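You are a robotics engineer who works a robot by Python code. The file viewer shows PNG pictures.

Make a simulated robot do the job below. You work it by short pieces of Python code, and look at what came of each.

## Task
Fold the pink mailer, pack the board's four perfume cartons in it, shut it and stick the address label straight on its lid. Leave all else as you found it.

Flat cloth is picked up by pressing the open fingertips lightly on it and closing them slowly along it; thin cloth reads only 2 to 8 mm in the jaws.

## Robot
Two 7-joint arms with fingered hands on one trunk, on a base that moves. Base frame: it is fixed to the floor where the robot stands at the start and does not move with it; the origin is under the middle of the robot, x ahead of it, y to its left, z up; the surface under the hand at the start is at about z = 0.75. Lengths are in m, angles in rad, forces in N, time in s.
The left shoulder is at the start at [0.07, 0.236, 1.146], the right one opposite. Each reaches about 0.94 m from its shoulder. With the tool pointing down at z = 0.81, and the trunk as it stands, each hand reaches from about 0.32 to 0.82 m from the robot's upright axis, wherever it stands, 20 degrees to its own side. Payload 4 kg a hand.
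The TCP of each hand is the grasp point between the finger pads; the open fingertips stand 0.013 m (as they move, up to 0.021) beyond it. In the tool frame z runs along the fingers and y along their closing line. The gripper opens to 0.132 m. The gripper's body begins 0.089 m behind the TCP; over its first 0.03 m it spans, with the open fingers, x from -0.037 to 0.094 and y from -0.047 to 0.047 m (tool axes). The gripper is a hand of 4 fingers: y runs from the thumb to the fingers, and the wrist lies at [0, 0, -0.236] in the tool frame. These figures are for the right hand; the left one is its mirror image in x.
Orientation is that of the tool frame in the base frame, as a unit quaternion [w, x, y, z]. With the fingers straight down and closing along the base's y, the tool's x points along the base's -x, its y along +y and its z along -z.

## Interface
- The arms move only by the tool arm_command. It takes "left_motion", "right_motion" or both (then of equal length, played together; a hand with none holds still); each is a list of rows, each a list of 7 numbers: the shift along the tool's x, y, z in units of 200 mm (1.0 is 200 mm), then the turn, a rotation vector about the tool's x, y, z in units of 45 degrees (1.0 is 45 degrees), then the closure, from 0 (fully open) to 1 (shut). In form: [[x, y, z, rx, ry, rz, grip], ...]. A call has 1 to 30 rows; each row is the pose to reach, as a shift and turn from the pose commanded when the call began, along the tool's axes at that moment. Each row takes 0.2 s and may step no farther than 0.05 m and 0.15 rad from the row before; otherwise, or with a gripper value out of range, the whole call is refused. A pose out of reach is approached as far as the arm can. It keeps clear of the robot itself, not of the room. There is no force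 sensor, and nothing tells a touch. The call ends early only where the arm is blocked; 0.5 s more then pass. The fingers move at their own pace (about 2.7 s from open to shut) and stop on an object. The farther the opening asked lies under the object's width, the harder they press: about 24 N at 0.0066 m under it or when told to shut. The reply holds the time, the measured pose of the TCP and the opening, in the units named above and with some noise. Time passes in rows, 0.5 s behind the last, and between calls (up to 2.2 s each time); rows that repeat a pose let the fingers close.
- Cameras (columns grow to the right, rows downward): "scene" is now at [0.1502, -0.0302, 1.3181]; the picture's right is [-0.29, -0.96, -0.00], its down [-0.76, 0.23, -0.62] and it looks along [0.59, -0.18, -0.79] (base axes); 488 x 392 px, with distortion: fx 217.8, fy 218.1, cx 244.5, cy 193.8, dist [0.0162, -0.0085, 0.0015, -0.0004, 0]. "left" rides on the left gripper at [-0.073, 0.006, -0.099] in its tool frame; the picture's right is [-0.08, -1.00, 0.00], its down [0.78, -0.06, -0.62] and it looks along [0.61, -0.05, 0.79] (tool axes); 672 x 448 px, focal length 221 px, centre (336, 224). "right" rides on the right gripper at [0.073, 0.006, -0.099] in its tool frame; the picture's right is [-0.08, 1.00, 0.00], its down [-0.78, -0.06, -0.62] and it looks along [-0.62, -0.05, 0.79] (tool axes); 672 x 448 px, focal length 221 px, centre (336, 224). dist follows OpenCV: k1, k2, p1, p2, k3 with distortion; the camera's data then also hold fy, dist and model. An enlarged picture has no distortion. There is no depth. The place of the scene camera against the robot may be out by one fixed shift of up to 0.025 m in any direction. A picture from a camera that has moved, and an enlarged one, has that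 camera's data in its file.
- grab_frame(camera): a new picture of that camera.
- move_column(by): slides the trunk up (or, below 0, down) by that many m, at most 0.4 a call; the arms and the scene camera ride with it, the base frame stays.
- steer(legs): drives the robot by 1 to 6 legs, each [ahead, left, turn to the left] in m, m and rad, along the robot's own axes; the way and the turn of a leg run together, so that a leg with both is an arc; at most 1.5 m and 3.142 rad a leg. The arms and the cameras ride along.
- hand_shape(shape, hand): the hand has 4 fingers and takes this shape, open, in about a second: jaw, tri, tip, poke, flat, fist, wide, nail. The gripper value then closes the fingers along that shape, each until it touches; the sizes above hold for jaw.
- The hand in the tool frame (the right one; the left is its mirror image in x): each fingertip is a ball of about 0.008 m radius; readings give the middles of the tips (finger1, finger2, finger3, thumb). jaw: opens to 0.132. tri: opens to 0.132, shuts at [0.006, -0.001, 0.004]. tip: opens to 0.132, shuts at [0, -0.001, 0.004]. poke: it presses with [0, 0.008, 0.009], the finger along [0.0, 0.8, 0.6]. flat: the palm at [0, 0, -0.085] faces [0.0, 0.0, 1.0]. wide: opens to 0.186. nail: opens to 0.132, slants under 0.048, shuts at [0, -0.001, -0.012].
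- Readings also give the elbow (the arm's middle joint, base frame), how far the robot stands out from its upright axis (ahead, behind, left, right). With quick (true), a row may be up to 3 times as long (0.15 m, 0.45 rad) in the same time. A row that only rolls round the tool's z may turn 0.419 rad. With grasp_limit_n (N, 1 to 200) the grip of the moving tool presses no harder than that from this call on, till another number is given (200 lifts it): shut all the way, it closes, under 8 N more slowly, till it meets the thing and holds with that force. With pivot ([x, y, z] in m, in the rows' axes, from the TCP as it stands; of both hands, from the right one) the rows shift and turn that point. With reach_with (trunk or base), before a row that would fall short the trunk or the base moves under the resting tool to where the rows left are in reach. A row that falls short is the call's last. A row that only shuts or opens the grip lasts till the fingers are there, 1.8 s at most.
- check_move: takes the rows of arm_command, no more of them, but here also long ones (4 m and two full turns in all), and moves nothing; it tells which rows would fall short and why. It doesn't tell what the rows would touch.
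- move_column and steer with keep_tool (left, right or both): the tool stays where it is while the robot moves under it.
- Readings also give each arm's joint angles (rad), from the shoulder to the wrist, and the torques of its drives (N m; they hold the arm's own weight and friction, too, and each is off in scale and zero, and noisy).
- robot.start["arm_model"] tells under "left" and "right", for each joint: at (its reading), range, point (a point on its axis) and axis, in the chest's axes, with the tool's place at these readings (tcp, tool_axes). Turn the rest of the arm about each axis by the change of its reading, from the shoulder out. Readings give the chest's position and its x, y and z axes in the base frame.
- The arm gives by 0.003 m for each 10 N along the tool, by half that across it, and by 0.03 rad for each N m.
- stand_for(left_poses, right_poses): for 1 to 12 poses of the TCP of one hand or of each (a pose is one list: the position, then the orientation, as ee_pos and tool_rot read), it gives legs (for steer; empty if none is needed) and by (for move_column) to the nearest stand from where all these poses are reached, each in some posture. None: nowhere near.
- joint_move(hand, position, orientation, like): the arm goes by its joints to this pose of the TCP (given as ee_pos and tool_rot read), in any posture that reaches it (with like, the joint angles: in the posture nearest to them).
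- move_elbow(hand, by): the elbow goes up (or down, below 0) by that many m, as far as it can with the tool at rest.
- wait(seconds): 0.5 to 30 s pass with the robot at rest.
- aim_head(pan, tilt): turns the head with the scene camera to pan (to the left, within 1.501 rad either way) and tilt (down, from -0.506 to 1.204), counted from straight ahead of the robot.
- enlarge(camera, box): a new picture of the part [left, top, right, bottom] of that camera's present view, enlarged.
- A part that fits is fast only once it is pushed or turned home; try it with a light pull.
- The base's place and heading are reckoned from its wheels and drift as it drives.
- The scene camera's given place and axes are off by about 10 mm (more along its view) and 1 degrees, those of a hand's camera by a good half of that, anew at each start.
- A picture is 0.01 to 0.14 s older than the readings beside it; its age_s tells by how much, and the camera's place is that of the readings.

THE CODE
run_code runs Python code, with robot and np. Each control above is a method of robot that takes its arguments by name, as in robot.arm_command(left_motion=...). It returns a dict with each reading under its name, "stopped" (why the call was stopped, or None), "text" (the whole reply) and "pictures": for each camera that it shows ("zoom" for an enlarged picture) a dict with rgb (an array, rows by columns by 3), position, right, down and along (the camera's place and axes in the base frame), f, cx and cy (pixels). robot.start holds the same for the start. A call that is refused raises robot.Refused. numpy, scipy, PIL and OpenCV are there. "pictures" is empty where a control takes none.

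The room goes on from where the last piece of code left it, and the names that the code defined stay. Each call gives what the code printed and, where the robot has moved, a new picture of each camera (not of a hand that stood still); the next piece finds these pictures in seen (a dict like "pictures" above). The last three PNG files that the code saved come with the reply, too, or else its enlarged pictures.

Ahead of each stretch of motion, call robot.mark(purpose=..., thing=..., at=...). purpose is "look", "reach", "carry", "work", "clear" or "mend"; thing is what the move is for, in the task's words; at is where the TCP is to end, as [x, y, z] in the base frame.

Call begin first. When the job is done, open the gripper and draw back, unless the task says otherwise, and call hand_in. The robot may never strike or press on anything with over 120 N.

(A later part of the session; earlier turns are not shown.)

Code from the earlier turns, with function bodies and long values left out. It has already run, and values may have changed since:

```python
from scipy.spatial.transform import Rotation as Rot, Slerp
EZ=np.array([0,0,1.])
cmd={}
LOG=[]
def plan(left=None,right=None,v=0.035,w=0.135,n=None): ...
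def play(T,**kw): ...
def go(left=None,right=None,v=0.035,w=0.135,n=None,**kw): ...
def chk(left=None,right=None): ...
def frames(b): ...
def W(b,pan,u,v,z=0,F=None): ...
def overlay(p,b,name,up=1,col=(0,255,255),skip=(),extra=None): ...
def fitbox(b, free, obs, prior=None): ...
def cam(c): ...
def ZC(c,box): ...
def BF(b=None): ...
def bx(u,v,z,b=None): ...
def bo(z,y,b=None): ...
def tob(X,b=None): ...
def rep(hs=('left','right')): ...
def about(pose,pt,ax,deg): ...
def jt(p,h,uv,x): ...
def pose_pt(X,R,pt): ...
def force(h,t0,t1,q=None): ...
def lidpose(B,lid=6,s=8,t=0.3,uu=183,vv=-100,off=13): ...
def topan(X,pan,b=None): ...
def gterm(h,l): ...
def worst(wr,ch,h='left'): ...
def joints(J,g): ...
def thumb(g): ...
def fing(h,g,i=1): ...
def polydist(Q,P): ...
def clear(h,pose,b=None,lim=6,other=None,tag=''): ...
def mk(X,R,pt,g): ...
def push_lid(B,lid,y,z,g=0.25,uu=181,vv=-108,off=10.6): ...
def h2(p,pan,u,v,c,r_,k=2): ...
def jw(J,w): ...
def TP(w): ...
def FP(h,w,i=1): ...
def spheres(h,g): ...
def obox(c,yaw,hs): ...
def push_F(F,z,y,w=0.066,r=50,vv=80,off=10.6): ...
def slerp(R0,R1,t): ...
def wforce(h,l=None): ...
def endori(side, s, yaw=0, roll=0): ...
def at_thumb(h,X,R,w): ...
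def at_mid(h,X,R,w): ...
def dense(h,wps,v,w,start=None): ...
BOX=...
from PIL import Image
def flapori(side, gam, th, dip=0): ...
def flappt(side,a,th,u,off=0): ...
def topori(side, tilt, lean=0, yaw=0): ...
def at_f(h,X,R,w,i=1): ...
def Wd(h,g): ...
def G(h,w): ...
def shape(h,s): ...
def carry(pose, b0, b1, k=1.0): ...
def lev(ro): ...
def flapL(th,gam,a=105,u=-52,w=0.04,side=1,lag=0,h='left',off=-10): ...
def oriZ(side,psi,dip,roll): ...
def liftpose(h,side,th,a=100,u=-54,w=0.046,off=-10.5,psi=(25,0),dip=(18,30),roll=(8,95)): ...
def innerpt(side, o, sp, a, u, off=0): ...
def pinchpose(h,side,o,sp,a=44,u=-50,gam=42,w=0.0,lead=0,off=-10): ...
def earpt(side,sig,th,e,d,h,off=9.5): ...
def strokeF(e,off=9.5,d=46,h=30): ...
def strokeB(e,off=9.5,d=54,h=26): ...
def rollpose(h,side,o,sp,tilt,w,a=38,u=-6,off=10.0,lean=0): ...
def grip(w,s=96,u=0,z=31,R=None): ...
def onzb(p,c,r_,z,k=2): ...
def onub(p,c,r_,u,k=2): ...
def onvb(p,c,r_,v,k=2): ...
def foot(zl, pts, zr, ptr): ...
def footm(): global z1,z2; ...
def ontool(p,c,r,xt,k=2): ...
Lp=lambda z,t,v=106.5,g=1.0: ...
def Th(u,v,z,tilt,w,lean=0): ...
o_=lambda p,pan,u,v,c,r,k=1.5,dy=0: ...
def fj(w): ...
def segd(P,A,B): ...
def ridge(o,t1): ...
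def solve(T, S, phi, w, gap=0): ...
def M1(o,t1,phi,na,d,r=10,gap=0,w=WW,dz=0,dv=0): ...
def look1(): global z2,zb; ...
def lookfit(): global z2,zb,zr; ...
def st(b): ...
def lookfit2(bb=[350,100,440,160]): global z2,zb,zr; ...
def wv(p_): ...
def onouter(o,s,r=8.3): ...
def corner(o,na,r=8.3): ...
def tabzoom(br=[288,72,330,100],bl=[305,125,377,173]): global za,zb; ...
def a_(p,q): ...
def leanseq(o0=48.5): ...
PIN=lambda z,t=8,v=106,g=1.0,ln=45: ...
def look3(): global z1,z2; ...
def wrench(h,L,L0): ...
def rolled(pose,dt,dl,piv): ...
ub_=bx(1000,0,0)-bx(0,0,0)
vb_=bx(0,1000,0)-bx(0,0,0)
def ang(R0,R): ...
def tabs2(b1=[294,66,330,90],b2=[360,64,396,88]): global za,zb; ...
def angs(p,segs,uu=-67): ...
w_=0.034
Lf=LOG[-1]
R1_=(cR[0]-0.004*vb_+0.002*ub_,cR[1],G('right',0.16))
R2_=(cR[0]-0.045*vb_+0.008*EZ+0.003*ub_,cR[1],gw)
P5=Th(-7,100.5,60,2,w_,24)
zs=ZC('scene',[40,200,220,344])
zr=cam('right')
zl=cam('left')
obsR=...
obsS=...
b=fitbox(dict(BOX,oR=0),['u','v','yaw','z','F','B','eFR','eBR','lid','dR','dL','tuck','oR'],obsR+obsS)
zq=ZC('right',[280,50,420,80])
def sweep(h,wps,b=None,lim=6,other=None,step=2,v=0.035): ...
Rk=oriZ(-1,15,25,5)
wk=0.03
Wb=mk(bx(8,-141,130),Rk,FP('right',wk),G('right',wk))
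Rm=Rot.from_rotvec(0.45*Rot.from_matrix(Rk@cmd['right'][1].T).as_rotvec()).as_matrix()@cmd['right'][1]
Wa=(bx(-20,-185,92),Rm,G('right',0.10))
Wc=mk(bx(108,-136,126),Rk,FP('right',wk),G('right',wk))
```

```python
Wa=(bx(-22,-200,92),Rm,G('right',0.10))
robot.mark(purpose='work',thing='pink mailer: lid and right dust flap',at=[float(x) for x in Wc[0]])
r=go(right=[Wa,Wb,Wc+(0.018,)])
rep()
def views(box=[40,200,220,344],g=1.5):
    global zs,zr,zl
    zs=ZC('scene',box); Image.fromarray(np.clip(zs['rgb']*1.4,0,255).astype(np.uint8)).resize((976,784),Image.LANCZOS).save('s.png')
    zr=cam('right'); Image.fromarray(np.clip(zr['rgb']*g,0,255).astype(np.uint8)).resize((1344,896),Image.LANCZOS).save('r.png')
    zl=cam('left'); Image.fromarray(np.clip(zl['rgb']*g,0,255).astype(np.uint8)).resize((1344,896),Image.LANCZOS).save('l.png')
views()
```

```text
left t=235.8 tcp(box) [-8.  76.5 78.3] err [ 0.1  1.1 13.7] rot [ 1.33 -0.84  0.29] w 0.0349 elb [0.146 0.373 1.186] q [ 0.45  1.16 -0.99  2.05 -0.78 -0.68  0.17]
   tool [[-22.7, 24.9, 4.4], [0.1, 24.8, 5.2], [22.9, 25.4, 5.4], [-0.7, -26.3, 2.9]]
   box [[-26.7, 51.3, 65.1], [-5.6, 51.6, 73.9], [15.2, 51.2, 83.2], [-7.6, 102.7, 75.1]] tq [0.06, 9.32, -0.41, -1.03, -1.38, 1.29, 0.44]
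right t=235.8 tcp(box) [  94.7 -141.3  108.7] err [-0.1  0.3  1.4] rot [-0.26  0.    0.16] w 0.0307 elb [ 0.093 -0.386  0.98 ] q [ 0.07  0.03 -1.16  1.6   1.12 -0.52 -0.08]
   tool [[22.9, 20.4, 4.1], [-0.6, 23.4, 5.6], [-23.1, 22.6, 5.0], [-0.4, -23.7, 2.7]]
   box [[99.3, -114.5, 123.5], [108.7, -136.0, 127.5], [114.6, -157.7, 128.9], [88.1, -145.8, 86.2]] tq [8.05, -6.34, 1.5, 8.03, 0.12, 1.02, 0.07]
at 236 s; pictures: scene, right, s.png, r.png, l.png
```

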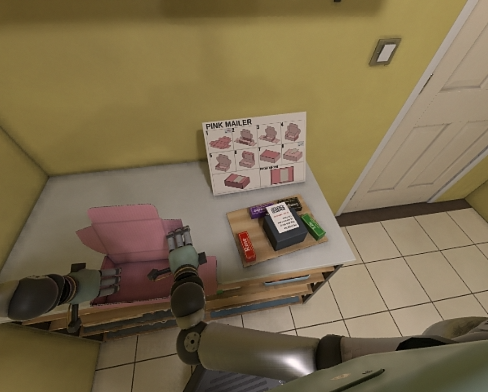

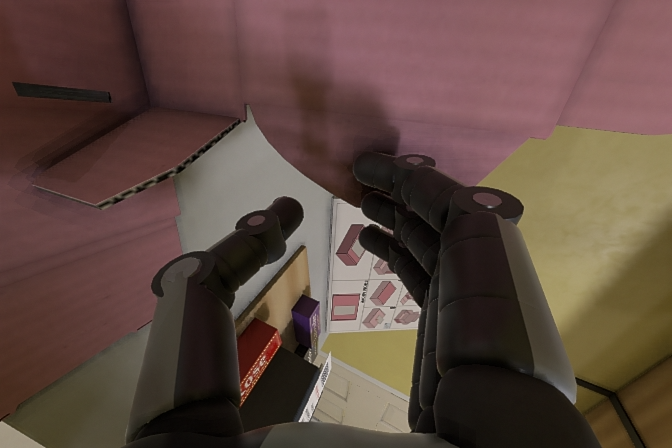

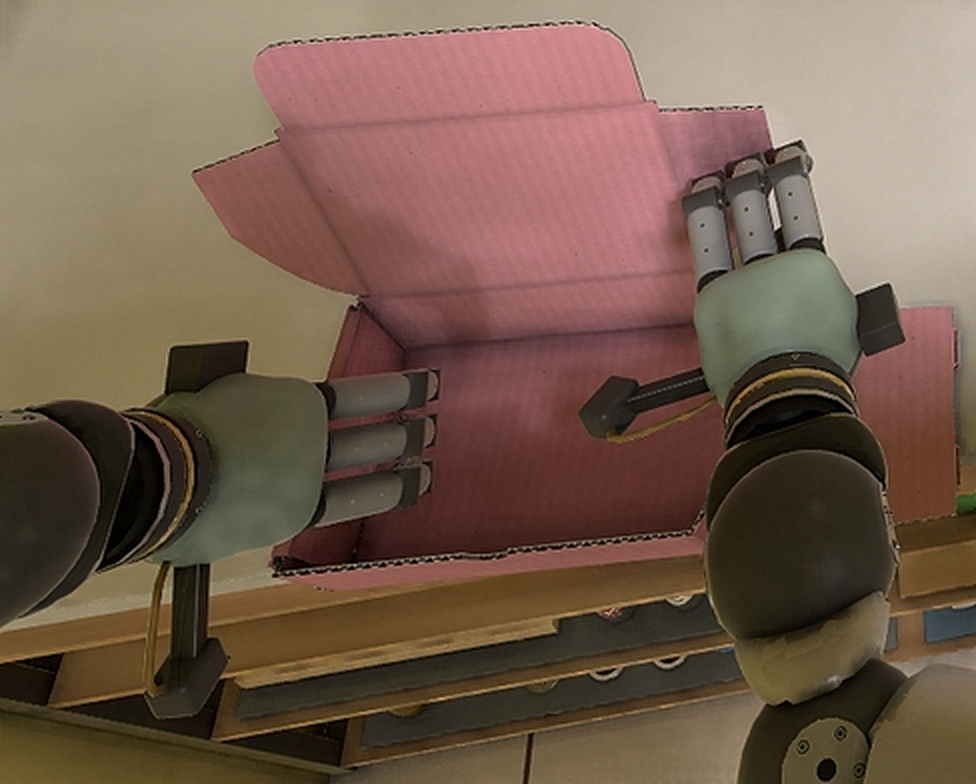

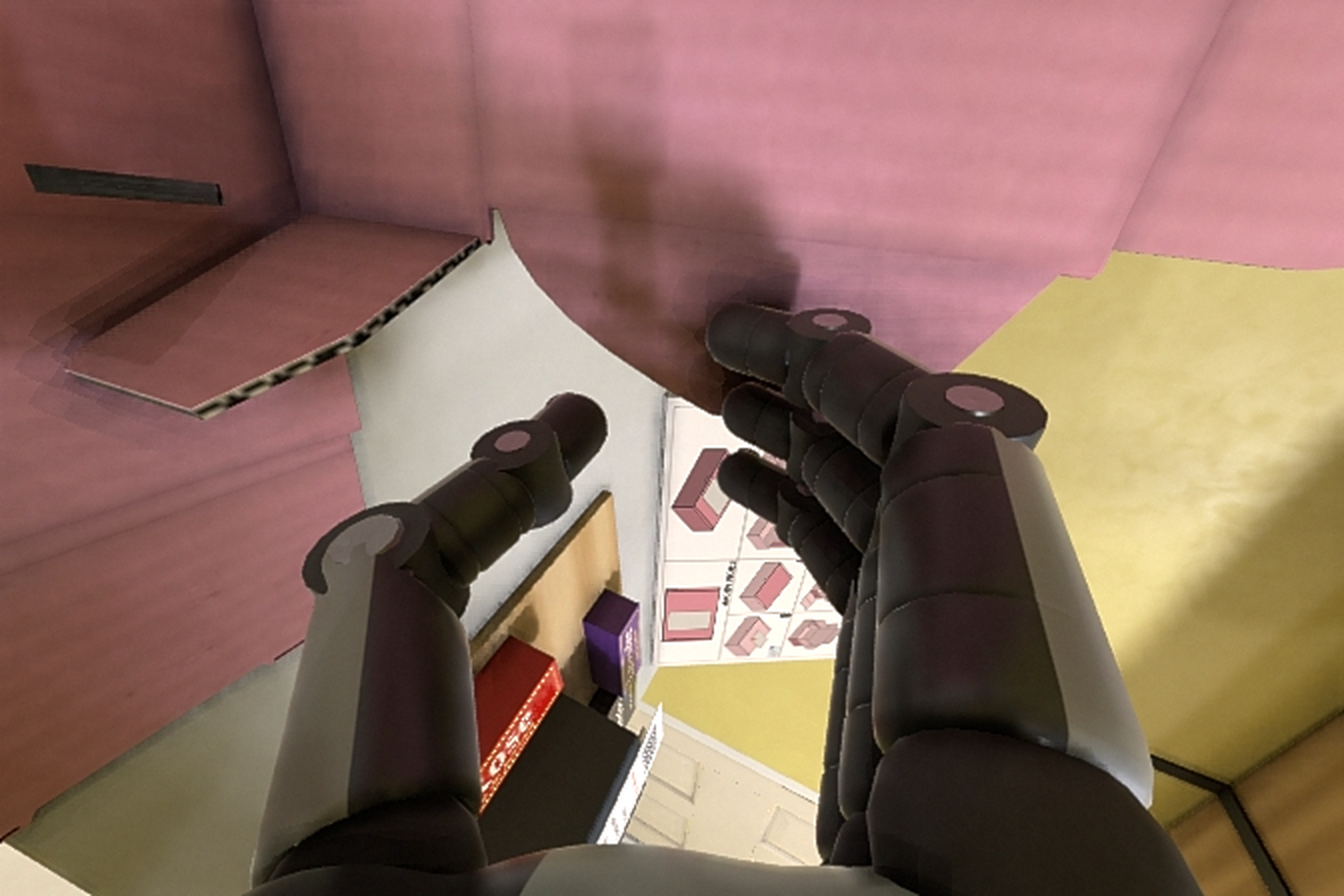

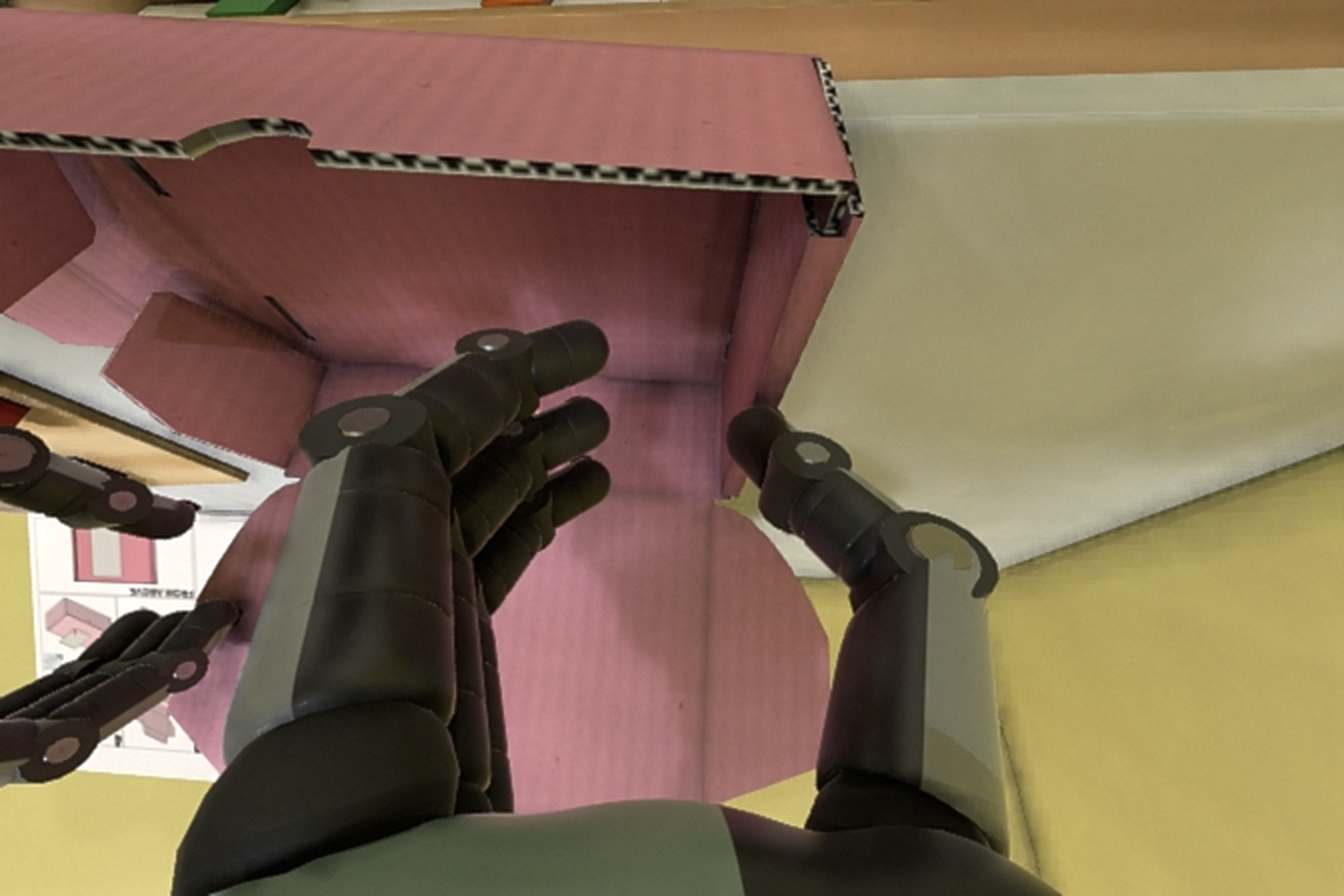

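```python
obsS=[o_(zs,'lid',266,-97.5,655,101,2),o_(zs,'lid',266,97.5,276,130,2),o_(zs,'dL',240,151.5,193,173,2),o_(zs,'dR',240,-151.5,763,106,2),o_(zs,'tuck',323,73,285,42,2),o_(zs,'tuck',323,-73,583,21,2),o_(zs,'F',-132,105.3,275,573,2),o_(zs,'B',131.5,105.3,358,297,2),o_(zs,'iR',63.3,-239.2,951,308,2),o_(zs,'iR',-63.3,-239.2,951,516,2)]
obsR=[o_(zr,'base',22,-99.7,25,165,2),o_(zr,'base',51,-99.7,220,184,2),o_(zr,'B',131.5,-105.3,490,240,2),o_(zr,'eBR',114,-170,200,415,2),o_(zr,'oR',70.5,-172.2,361,430,2),o_(zr,'lid',266,-97.5,1100,276,2),o_(zr,'iR',63.3,-239.2,366,505,2)][:6]
b=fitbox(dict(BOX,lid=-15,dR=0,B=86),['u','v','yaw','F','B','eBR','lid','dR','dL','tuck'],obsR+obsS)
overlay(zs,b,'s.png',2); overlay(zr,b,'r.png',2); overlay(zl,b,'l.png',2)
```

```text
{'u': -157.8, 'v': -55.2, 'yaw': -4.3, 'F': 85.0, 'B': 84.4, 'eBR': 61.2, 'lid': -9.9, 'dR': -25.6, 'dL': -1.5, 'tuck': -4.5} res [0.9 0.7 0.6 0.5 0.7 1.1 2.6 1.3 0.3 0.1 1.  0.6 1.3 1.2 1.5 2.6]
at 236 s; pictures: s.png, r.png, l.png
```

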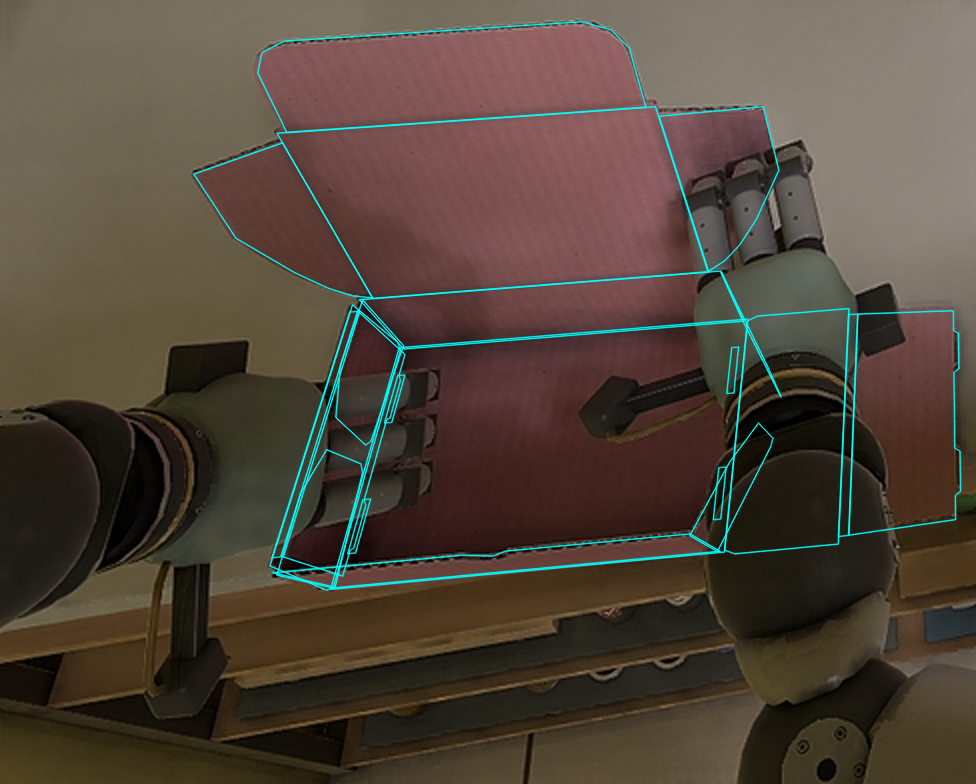

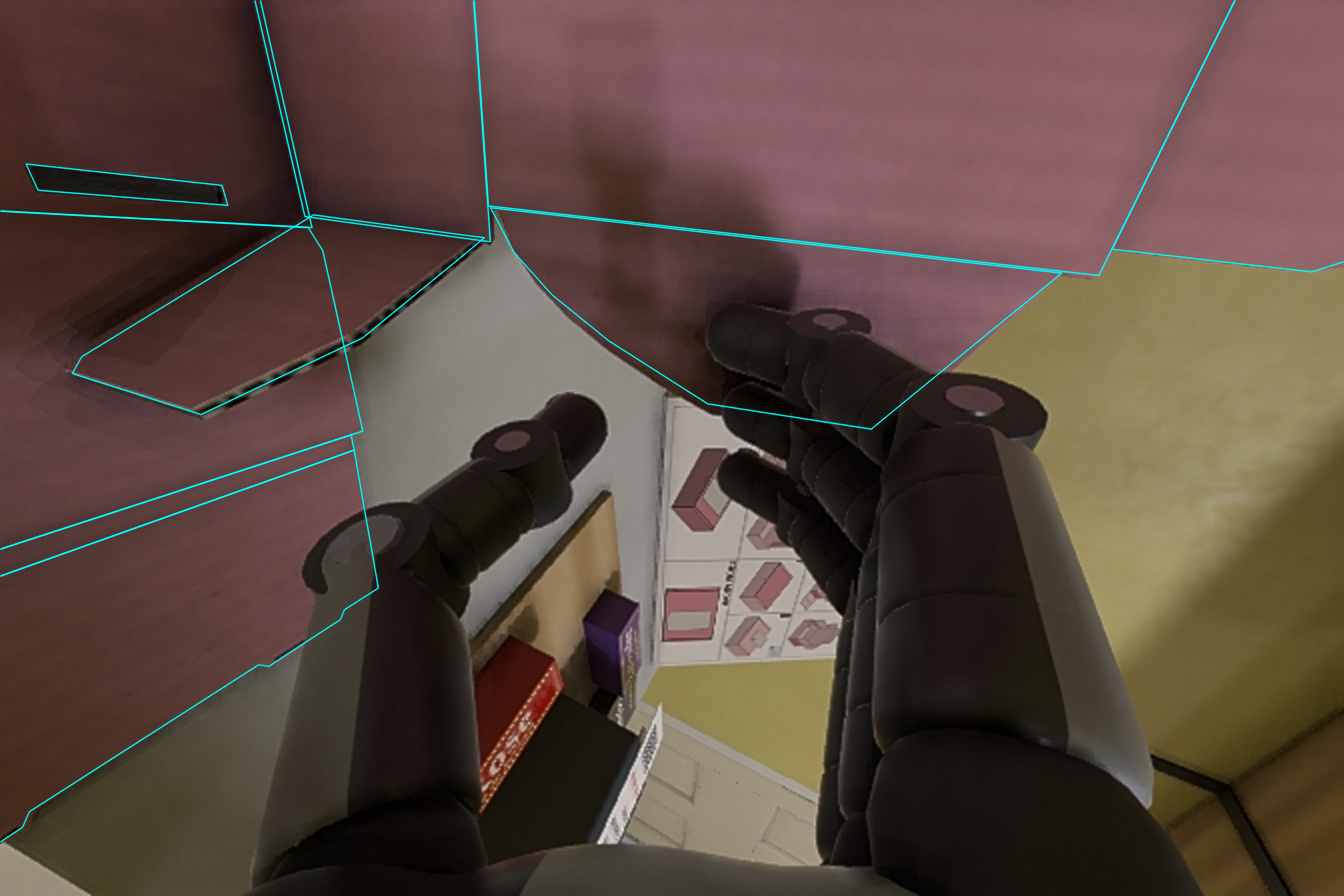

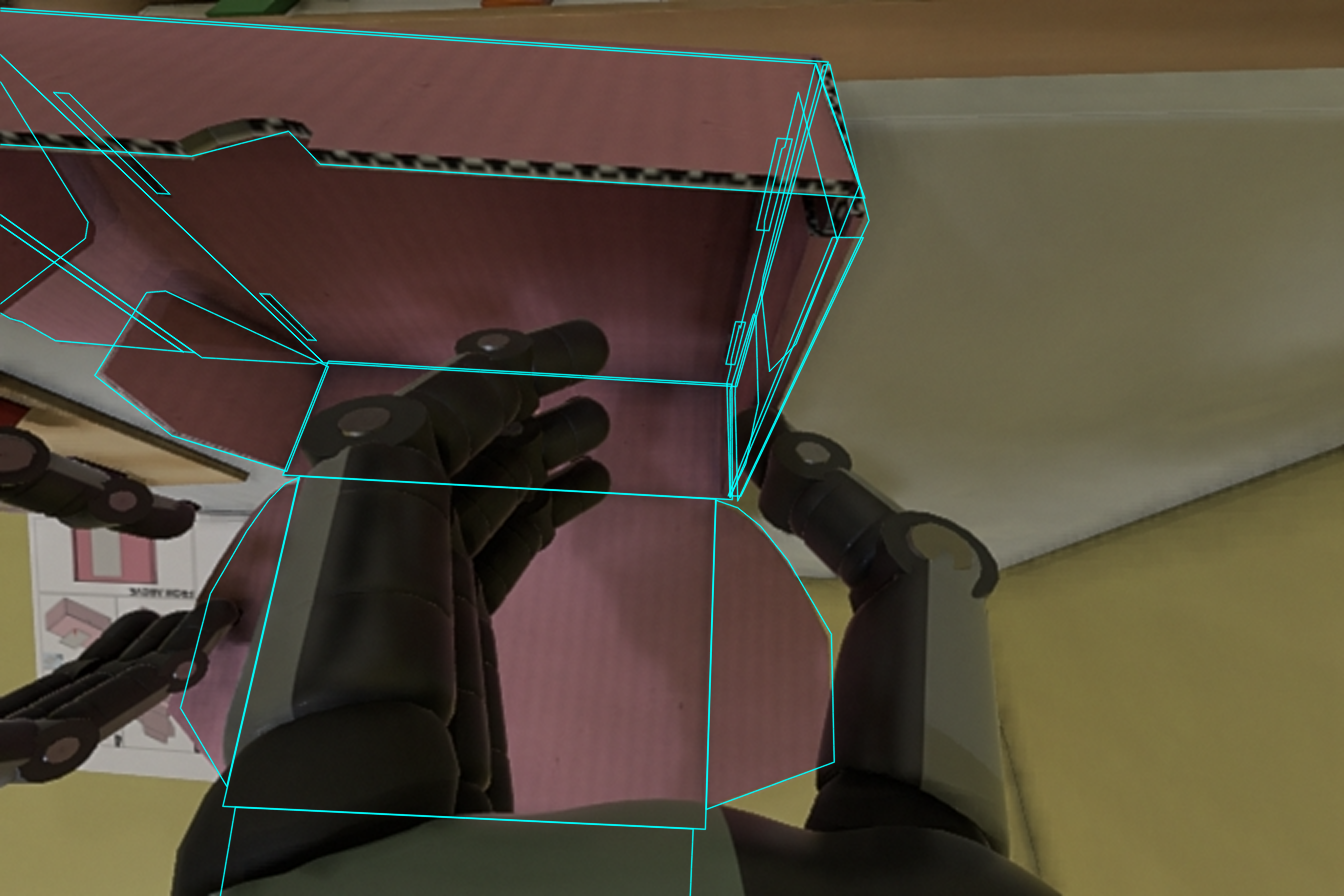

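```python
BOX.update(b)
bb=dict(BOX,lid=-6,dR=5)
def twoT(h,T,Fp,lean=0,side=1):
    # thumb centre T=(u,v,z), finger2 centre (v,z)
    d=np.hypot(Fp[0]-T[1],Fp[1]-T[2]); ws=np.linspace(0,0.186,373)
    sep=np.array([np.linalg.norm(FP(h,w)-TP(w))*1000 for w in ws]); w=float(np.interp(d,sep,ws))
    e=FP(h,w)-TP(w); t=np.degrees(np.arctan2(Fp[1]-T[2],-side*(Fp[0]-T[1]))+np.arctan2(e[2],e[1]))
    return at_thumb(h,T,topori(side,t,lean),w),round(w,4),round(t,1)
H0,w0,t0=twoT('left',(-2,35,9),(-149,43),4); print(w0,t0)
H1,w1,t1=twoT('left',(-2,35,5),(-120,42),4); print(w1,t1)
La=Th(-7,98,88,3,0.04,20)
Lb=Th(-3,45,62,10,0.15,8)
Lc=Th(-2,35,48,t0,w0,4)
RL0=liftpose('right',-1,0)
Ra=mk(bx(-40,-190,105),Rk,FP('right',0.04),G('right',0.04))
Rpre=(RL0[0]-0.034*ub_-0.006*vb_,RL0[1],RL0[2])
Rb_=(Rpre[0]+0.02*EZ-0.004*ub_,RL0[1],RL0[2])
def sweep2(left,right,b=None,lim=6,step=2,**kw):
    T=plan(left,right,**kw); n=len(T['left'])
    for i in list(range(0,n,step))+[n-1]:
        clear('left',T['left'][i],b,lim=lim,other=T['right'][i],tag='L%d'%i); clear('right',T['right'][i],b,lim=lim,tag='   R')
    return T
T=sweep2([La,Lb,Lc,H0+(0.012,)],[Ra,Rb_,Rpre],bb,lim=10)
clear('left',H1,dict(bb,eFR=92,eBR=92),lim=10); clear('right',RL0,bb,lim=12)
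print(wv(H0),wv(Lb))
for t in (45,60,70): P=Th(-2,35+0.14*(t-t1),6,t,w1,4); clear('left',P,bb,lim=12,tag=str(t)); print(wv(P), np.round(tob(P[0]+P[1]@FP('left',w1))))
r=chk(left=[La,Lb,Lc,H0],right=[Ra,Rb_,Rpre,RL0])
```

```text
0.1698 10.7
0.1415 13.7
L0 [-9, 70, 82] thT-oL:6 thT-sL:4 thT-iL:4
   R [78, -149, 106] f1T-dR:-9 f2d-dR:-9 f3d-dR:5
L2 [-8, 52, 91] 
   R [52, -158, 101] f2T-dR:7
L4 [-7, 32, 87] 
   R [26, -167, 97] 
L6 [-5, 13, 84] 
   R [0, -177, 92] 
L8 [-4, -7, 81] 
   R [-26, -186, 87] 
L10 [-3, -26, 77] 
   R [-52, -195, 82] 
L12 [-2, -46, 69] 
   R [-67, -200, 67] 
L14 [-1, -59, 49] 
   R [-81, -204, 51] 
L16 [-1, -59, 25] thT-base:6 f1d-eFR:4 f2d-eFR:9 f3d-eBR:2 thT-table:8
   R [-86, -206, 29] 
L17 [-1, -59, 19] thT-base:0 f1m-eFR:-1 f2d-eFR:6 f3d-eBR:-1 thT-table:2
   R [-84, -206, 22] 
 [-2, -43, 25] thT-base:-4 f1m-eFR:-3 f2d-eFR:3 f2d-eBR:7 f3d-eBR:-0 thT-table:-2
 [-50, -201, 22] thT-iR:-0
((np.float64(0.49), 0.322), 0.079) ((np.float64(0.444), 0.352), 0.098)
45 [-2, -17, 64] thT-base:-3 thT-table:-1
((np.float64(0.54), 0.367), 0.244) [ -2. -74. 118.]
60 [-2, 2, 76] thT-base:-3 thp-sL:8 thp-iL:8 thT-table:-1
((np.float64(0.586), 0.36), 0.3) [ -2. -39. 144.]
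70 [-2, 17, 82] thT-base:-3 thp-eFL:3 thp-eBL:9 thp-oL:-2 thp-sL:-8 thp-iL:-8 thT-table:-1
((np.float64(0.62), 0.345), 0.331) [ -2. -12. 155.]
every row is in reach
left fingertips at the last pose, as now bent (base frame): [[0.402, -0.036, 0.77], [0.425, -0.04, 0.771], [0.447, -0.044, 0.773], [0.434, 0.01, 0.764]]
right fingertips at the last pose, as now bent (base frame): [[0.359, -0.119, 0.791], [0.368, -0.14, 0.797], [0.374, -0.162, 0.799], [0.353, -0.151, 0.752]]
at 236 s; pictures: scene
```

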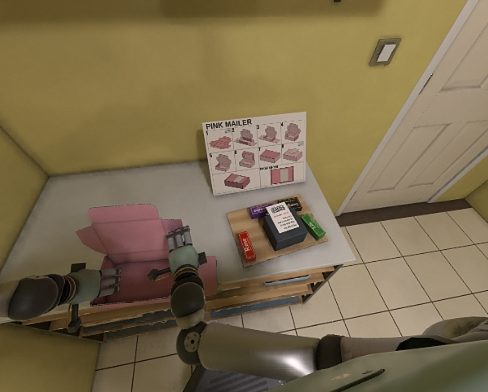

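```python
H0,w0,t0=twoT('left',(-2,15,7),(-151,47),4); print(w0,t0)
H1,w1,t1=twoT('left',(-2,15,5),(-117,43),4); print(w1,t1)
La=Th(-7,98,90,3,0.04,20)
Lb=Th(-3,30,64,12,0.135,8)
Lc=Th(-2,14,46,t0,w0,4)
T=sweep2([La,Lb,Lc,H0+(0.012,)],[Ra,Rb_,Rpre],bb,lim=10)
clear('left',H1,dict(bb,eFR=92,eBR=92),lim=10)
for t,w in ((30,0.11),(40,0.07),(48,0.025)): P=Th(-2,15+0.14*(t-t1),6,t,w,4); clear('left',P,dict(bb,eFR=92,eBR=92),lim=12,tag=str(t)); print(wv(P), np.round(tob(P[0]+P[1]@FP('left',w))))
```

```text
0.1531 13.8
0.1194 16.4
L0 [-10, 71, 81] thT-oL:6 thT-sL:3 thT-iL:3
   R [78, -149, 106] f1T-dR:-9 f2d-dR:-9 f3d-dR:5
L2 [-8, 50, 93] 
   R [50, -159, 101] f2T-dR:9
L4 [-7, 27, 91] 
   R [23, -169, 96] 
L6 [-6, 4, 89] 
   R [-5, -178, 91] 
L8 [-5, -19, 86] 
   R [-33, -188, 86] 
L10 [-4, -42, 84] 
   R [-58, -197, 78] 
L12 [-2, -69, 65] 
   R [-73, -201, 61] 
L14 [-2, -70, 42] 
   R [-87, -206, 43] 
L16 [-2, -69, 25] thT-base:-2 f1d-eFR:5 f2d-eFR:9 f3d-eBR:3 thT-table:0
   R [-84, -206, 22] 
L16 [-2, -69, 25] thT-base:-2 f1d-eFR:5 f2d-eFR:9 f3d-eBR:3 thT-table:0
   R [-84, -206, 22] 
 [-2, -51, 29] thT-base:-4 f1d-eFR:-1 f2d-eFR:4 f2d-eBR:7 f3d-eBR:-0 thT-table:-2
30 [-2, -37, 42] thT-base:-3 f1T-eFR:4 f3T-eBR:8 thT-table:-1
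((np.float64(0.508), 0.356), 0.174) [ -2. -94.  69.]
40 [-2, -14, 38] thT-base:-3 thT-table:-1
((np.float64(0.543), 0.36), 0.232) [ -2. -50.  62.]
48 [-2, 7, 25] thT-base:-3 thp-eFL:3 palm-eFL:-5 thp-eBL:10 palm-eBL:3 thp-oL:2 palm-oL:-7 thp-sL:-4 palm-sL:-9 thp-iL:-4 palm-iL:-9 thT-table:-1
((np.float64(0.583), 0.352), 0.276) [ -2. -10.  37.]
at 236 s; pictures: none, as the robot has not moved
```

```python
La0=Th(-6,99,80,2,0.034,24)
robot.mark(purpose='reach',thing='pink mailer: right ears and right side flap',at=[float(x) for x in H0[0]])
r=go(left=[La0+(0.014,),La,Lb,Lc,H0+(0.012,)],right=[Ra,Rb_,Rpre])
rep(); views()
```

```text
left t=240.6 tcp(box) [ -3.2 -69.7  26.3] err [-1.4 -0.4  1.1] rot [-0.11  0.11 -0.2 ] w 0.153 elb [0.257 0.278 1.127] q [ 0.75  0.74 -1.22  1.73 -1.18 -0.44  0.53]
   tool [[-22.7, 84.2, -0.8], [-0.2, 83.6, -1.0], [22.9, 83.9, -1.2], [-0.4, -89.2, -4.8]]
   box [[-26.1, -151.6, 45.9], [-3.7, -150.6, 47.4], [19.3, -150.6, 49.2], [-3.7, 18.0, 9.4]] tq [17.45, 5.59, 9.25, 4.53, 0.3, 0.18, 0.27]
right t=240.6 tcp(box) [ -84.  -207.9   23.9] err [ 0.3 -1.6  2.1] rot [-0.08  0.5   0.21] w 0.0453 elb [-0.02  -0.474  0.992] q [-0.25  0.28 -1.3   1.59  1.05 -0.02  0.06]
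   tool [[22.7, 30.6, 5.4], [0.2, 30.7, 6.5], [-22.5, 29.9, 4.5], [-0.1, -31.8, 3.9]]
   box [[-82.9, -177.9, 48.0], [-71.6, -197.2, 50.7], [-63.0, -218.1, 53.5], [-87.8, -214.6, -7.2]] tq [-0.88, -2.69, -1.33, 7.01, 0.26, 0.97, 0.03]
at 241 s; pictures: scene, right, left, s.png, r.png, l.png
```

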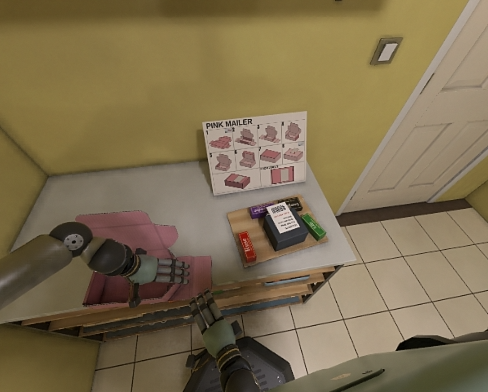

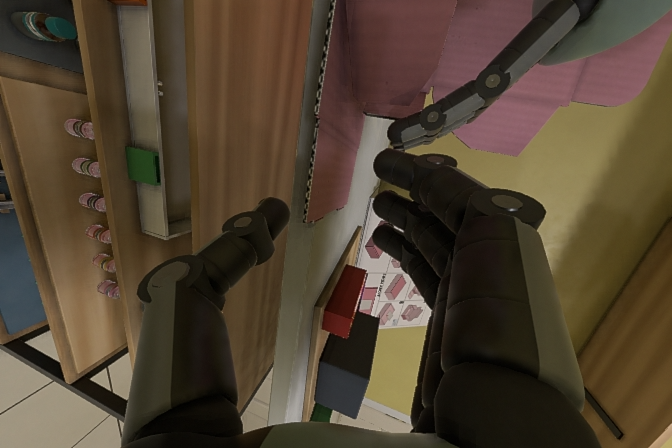

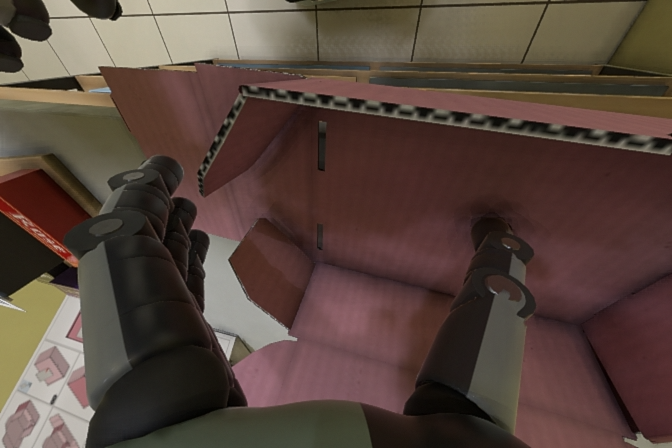

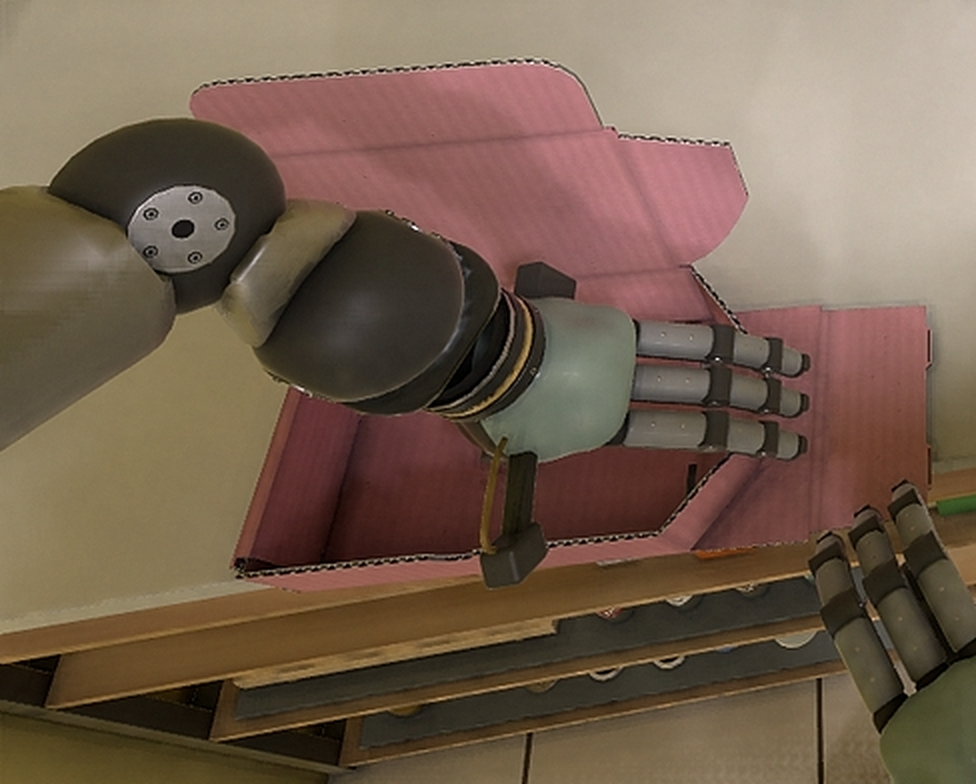

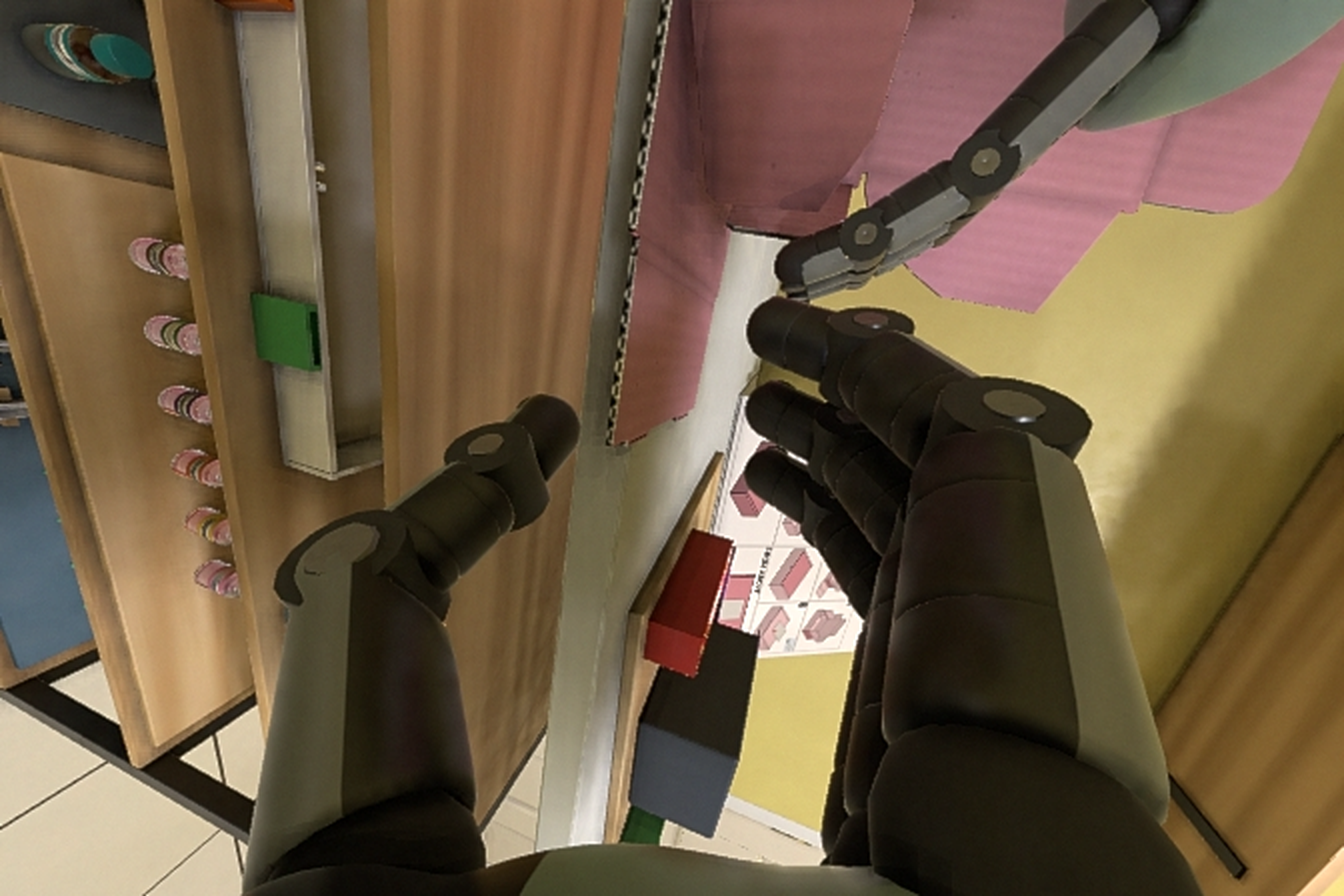

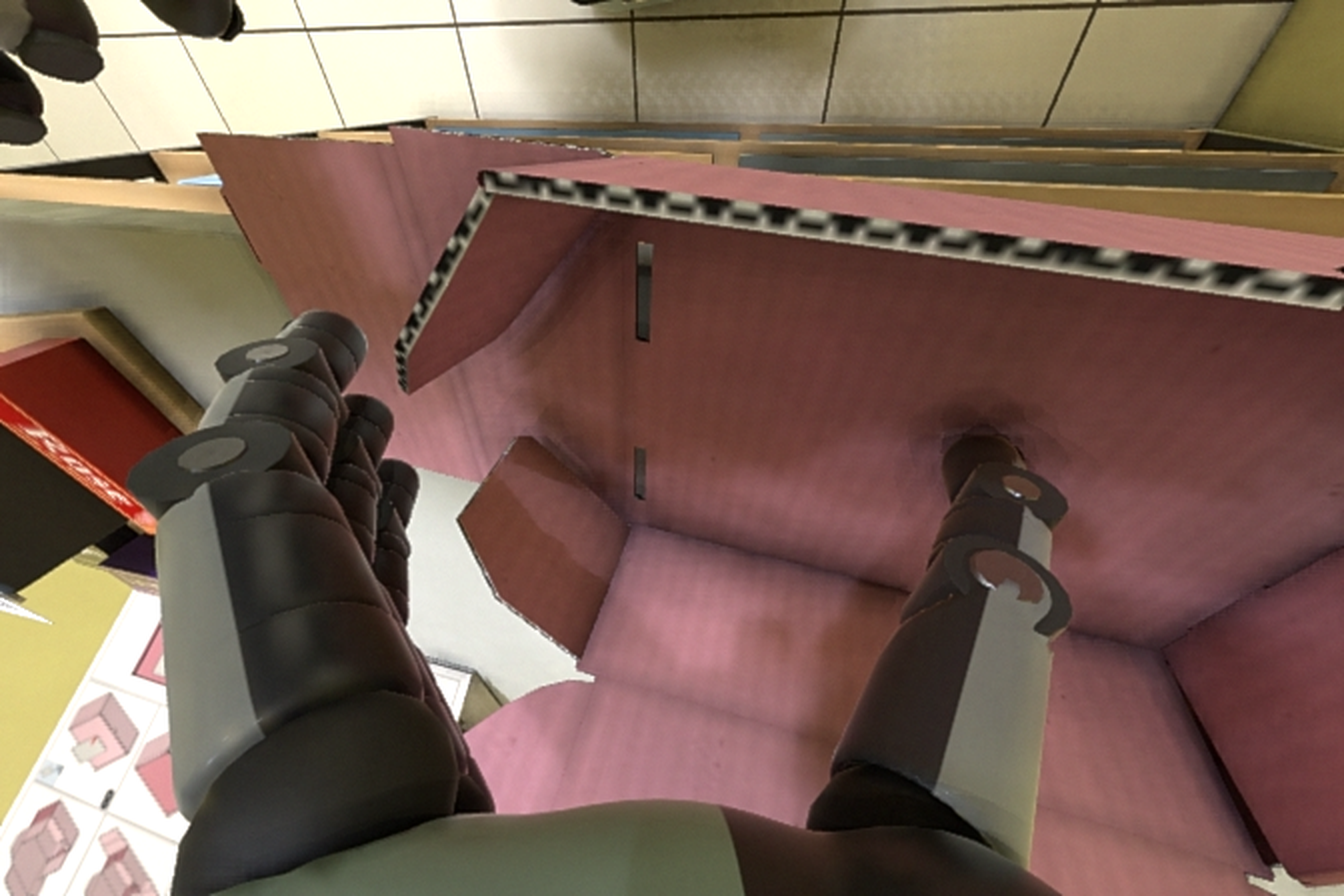

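```python
obsL=[o_(zl,'base',-51,-99.7,653,243,2),o_(zl,'base',-22,-99.7,650,341,2),o_(zl,'base',22,-99.7,646,448,2),o_(zl,'base',51,-99.7,645,498,2),o_(zl,'oR',-70.5,-172.2,389,127,2),o_(zl,'iR',-63.3,-239.2,199,133,2),o_(zl,'F',-132,-105.3,481,180,2),o_(zl,'B',131.5,-105.3,578,668,2),o_(zl,'eBR',114,-170,459,520,2),o_(zl,'eFR',-114,-170,400,345,2)]
obsS=[o_(zs,'lid',266,-97.5,615,128,2),o_(zs,'dR',240,-151.5,732,144,2),o_(zs,'dR',189,-151.5,748,194,2),o_(zs,'tuck',323,73,222,82,2),o_(zs,'tuck',323,-73,535,60,2),o_(zs,'F',-132,105.3,238,573,2),o_(zs,'F',-132,-105.3,662,533,2),o_(zs,'iR',63.3,-239.2,924,306,2)]
b=fitbox(dict(BOX,v=BOX['v']+15),['u','v','yaw','F','B','eBR','eFR','lid','dR','tuck'],obsL+obsS)
overlay(zs,b,'s.png',2); overlay(zl,b,'l.png',2)
zq=ZC('left',[560,250,672,380]); Image.fromarray(np.clip(zq['rgb']*2.2,0,255).astype(np.uint8)).resize((1344,896),Image.LANCZOS).save('a.png')
```

```text
{'u': -153.7, 'v': -38.2, 'yaw': -3.9, 'F': 84.1, 'B': 85.2, 'eBR': 51.3, 'eFR': 47.6, 'lid': -3.6, 'dR': -7.5, 'tuck': -0.1} res [ 0.5  1.3  1.3  2.2  2.7  3.9  0.9  0.9  0.1 22.5  0.5  1.5  1.8  2.8
  2.8  1.7  2.3  1.1]
at 241 s; pictures: s.png, l.png, a.png
```

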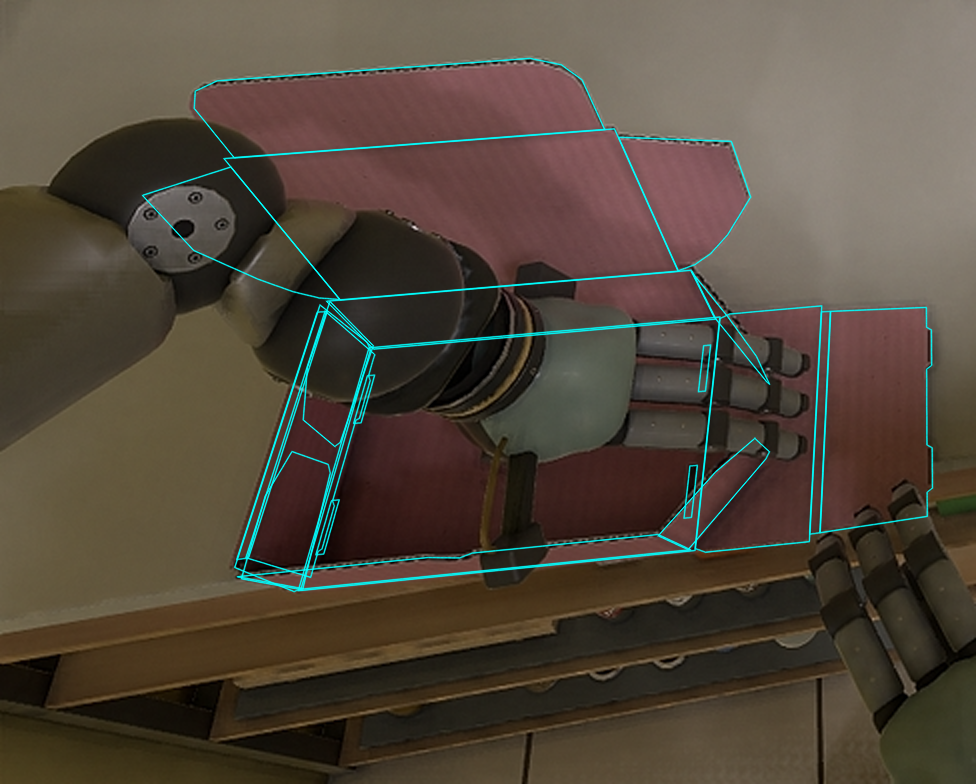

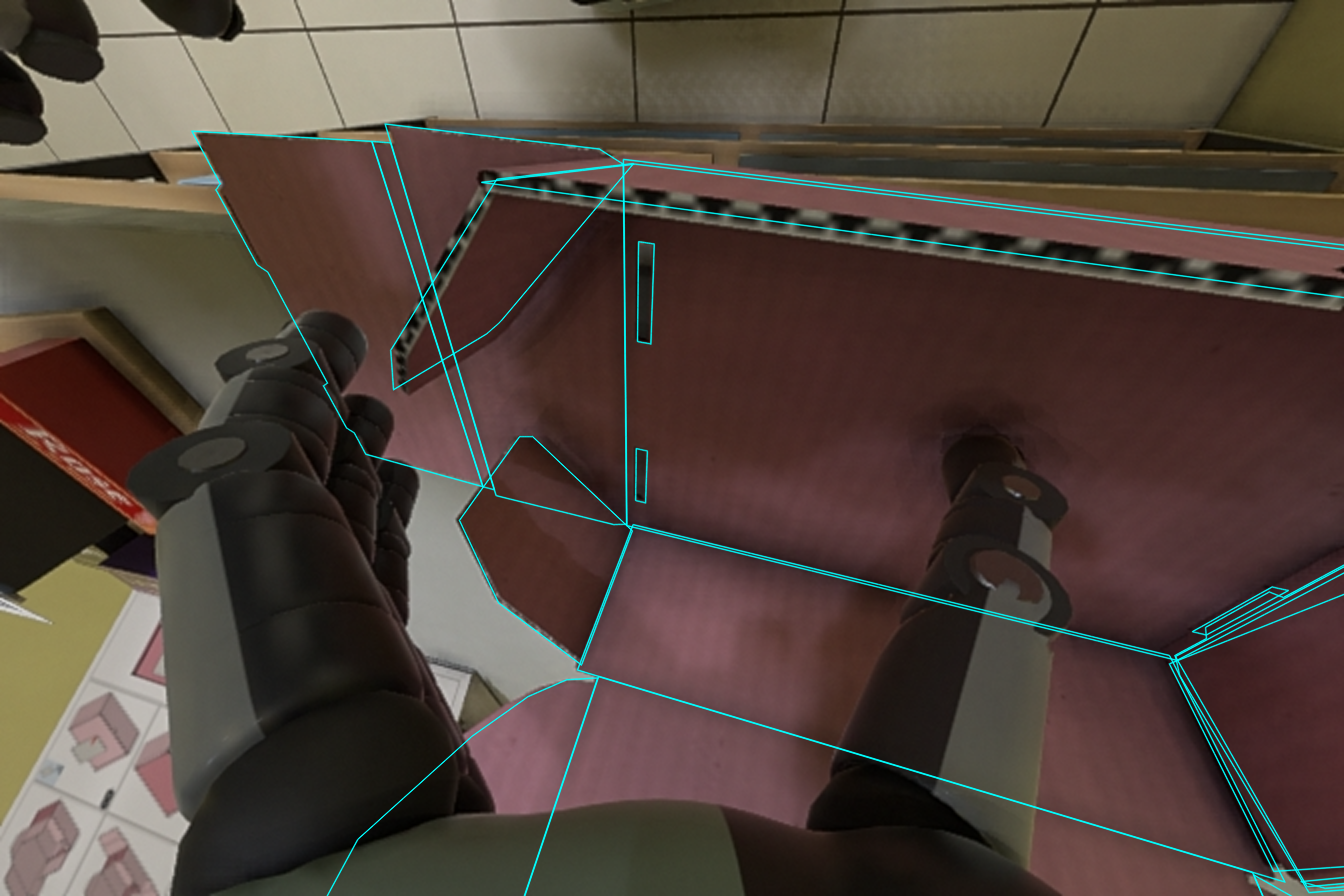

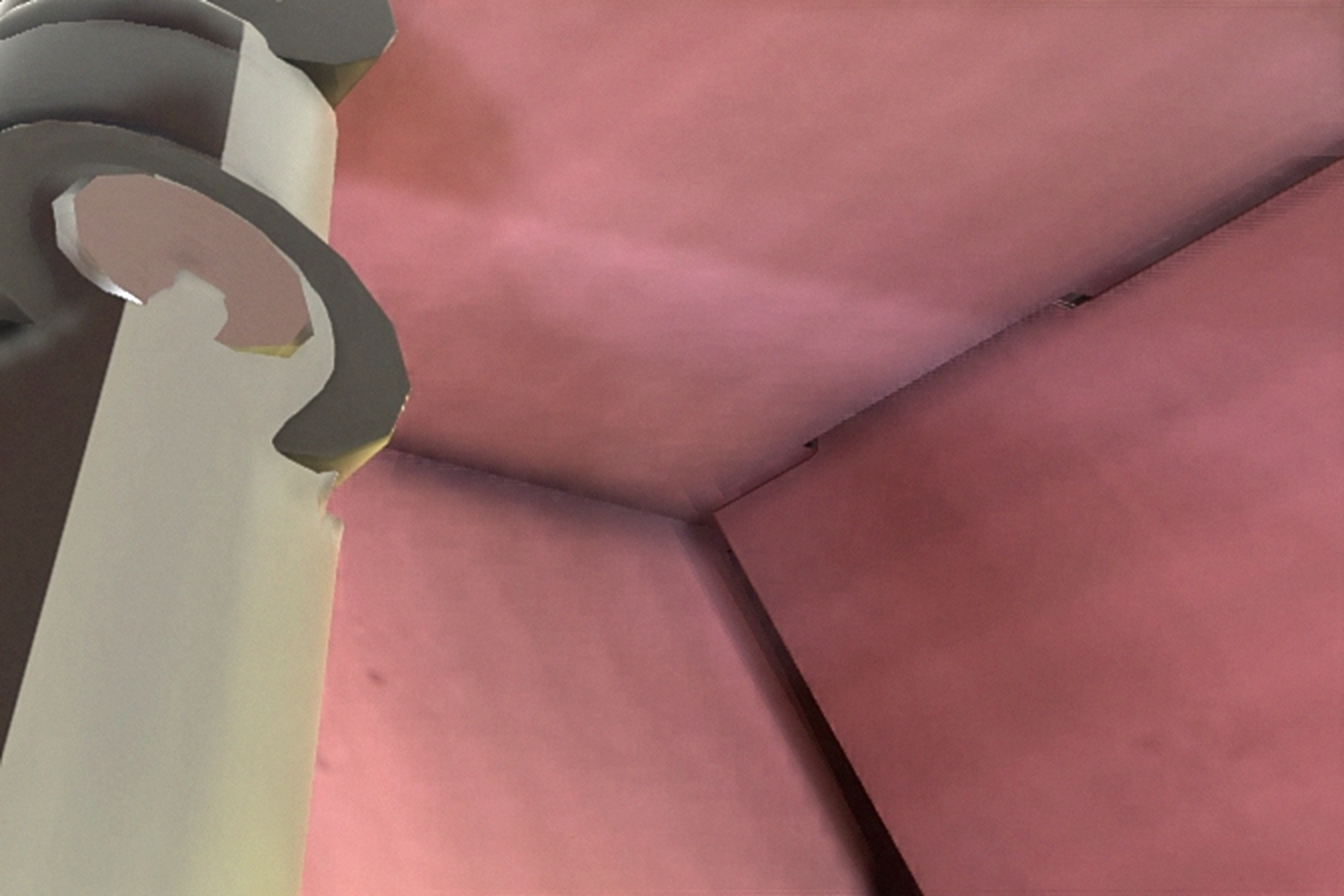

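```python
BOX.update(b); BOX.update(eFR=50)
Tc=tob(cmd['left'][0]+cmd['left'][1]@TP(w0)); print(Tc)
def twoY(T,Fp,uf,lean=4):
    P,w,t=twoT('left',T,Fp,lean)
    yaw=np.degrees(np.arctan2(uf-T[0],T[1]-Fp[0]))
    return at_thumb('left',T,topori(1,t,lean,yaw),w),w,t
T0=(Tc[0],Tc[1],4.0)
Ha,wa,ta=twoY(T0,(-164,41),-2.5); H1,w1,t1=twoY(T0,(-116,41),-2.5)
print(wa,ta,w1,t1,[np.round(tob(H1[0]+H1[1]@FP('left',w1,i)),1) for i in range(3)])
clear('left',H1,dict(BOX,eFR=92,eBR=92),lim=10)
Tl=plan(left=[Ha+(0.004,),H1+(0.004,)])['left']
# lead the grip by two rows
n=len(Tl); Tl=[(Tl[i][0],Tl[i][1],Tl[min(i+1,n-1)][2]) for i in range(n)]; print(n)
robot.mark(purpose='work',thing='pink mailer: right ears',at=[float(x) for x in H1[0]])
r=play({'left':Tl})
rep(['left']); views()
```

```text
[-4.82872072 -2.24810653  6.99202747]
0.1482 13.2 0.1016 18.5 [array([ -25.4, -116.9,   39.5]), array([  -2.4, -116. ,   41. ]), array([  20.5, -115. ,   42.5])]
 [-4, -59, 27] thT-base:-5 f1m-eFR:2 f2d-eFR:5 f2T-eBR:8 f3d-eBR:2 thT-table:-3
9
left t=243.0 tcp(box) [ -5.3 -59.4  29.1] err [-1.4 -0.6  2. ] rot [ 0.11  0.14 -0.13] w 0.0665 elb [0.239 0.299 1.141] q [ 0.72  0.83 -1.18  1.71 -1.11 -0.32  0.45]
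   tool [[-23.2, 43.6, 5.2], [0.0, 43.3, 5.7], [23.0, 43.1, 6.1], [-0.7, -40.6, 4.4]]
   box [[-27.3, -103.3, 36.5], [-4.1, -102.2, 37.4], [18.9, -101.2, 38.4], [-6.4, -22.3, 12.1]] tq [16.45, 7.99, 8.42, 3.32, 0.17, -0.06, 0.21]
at 244 s; pictures: scene, left, s.png, r.png, l.png
```

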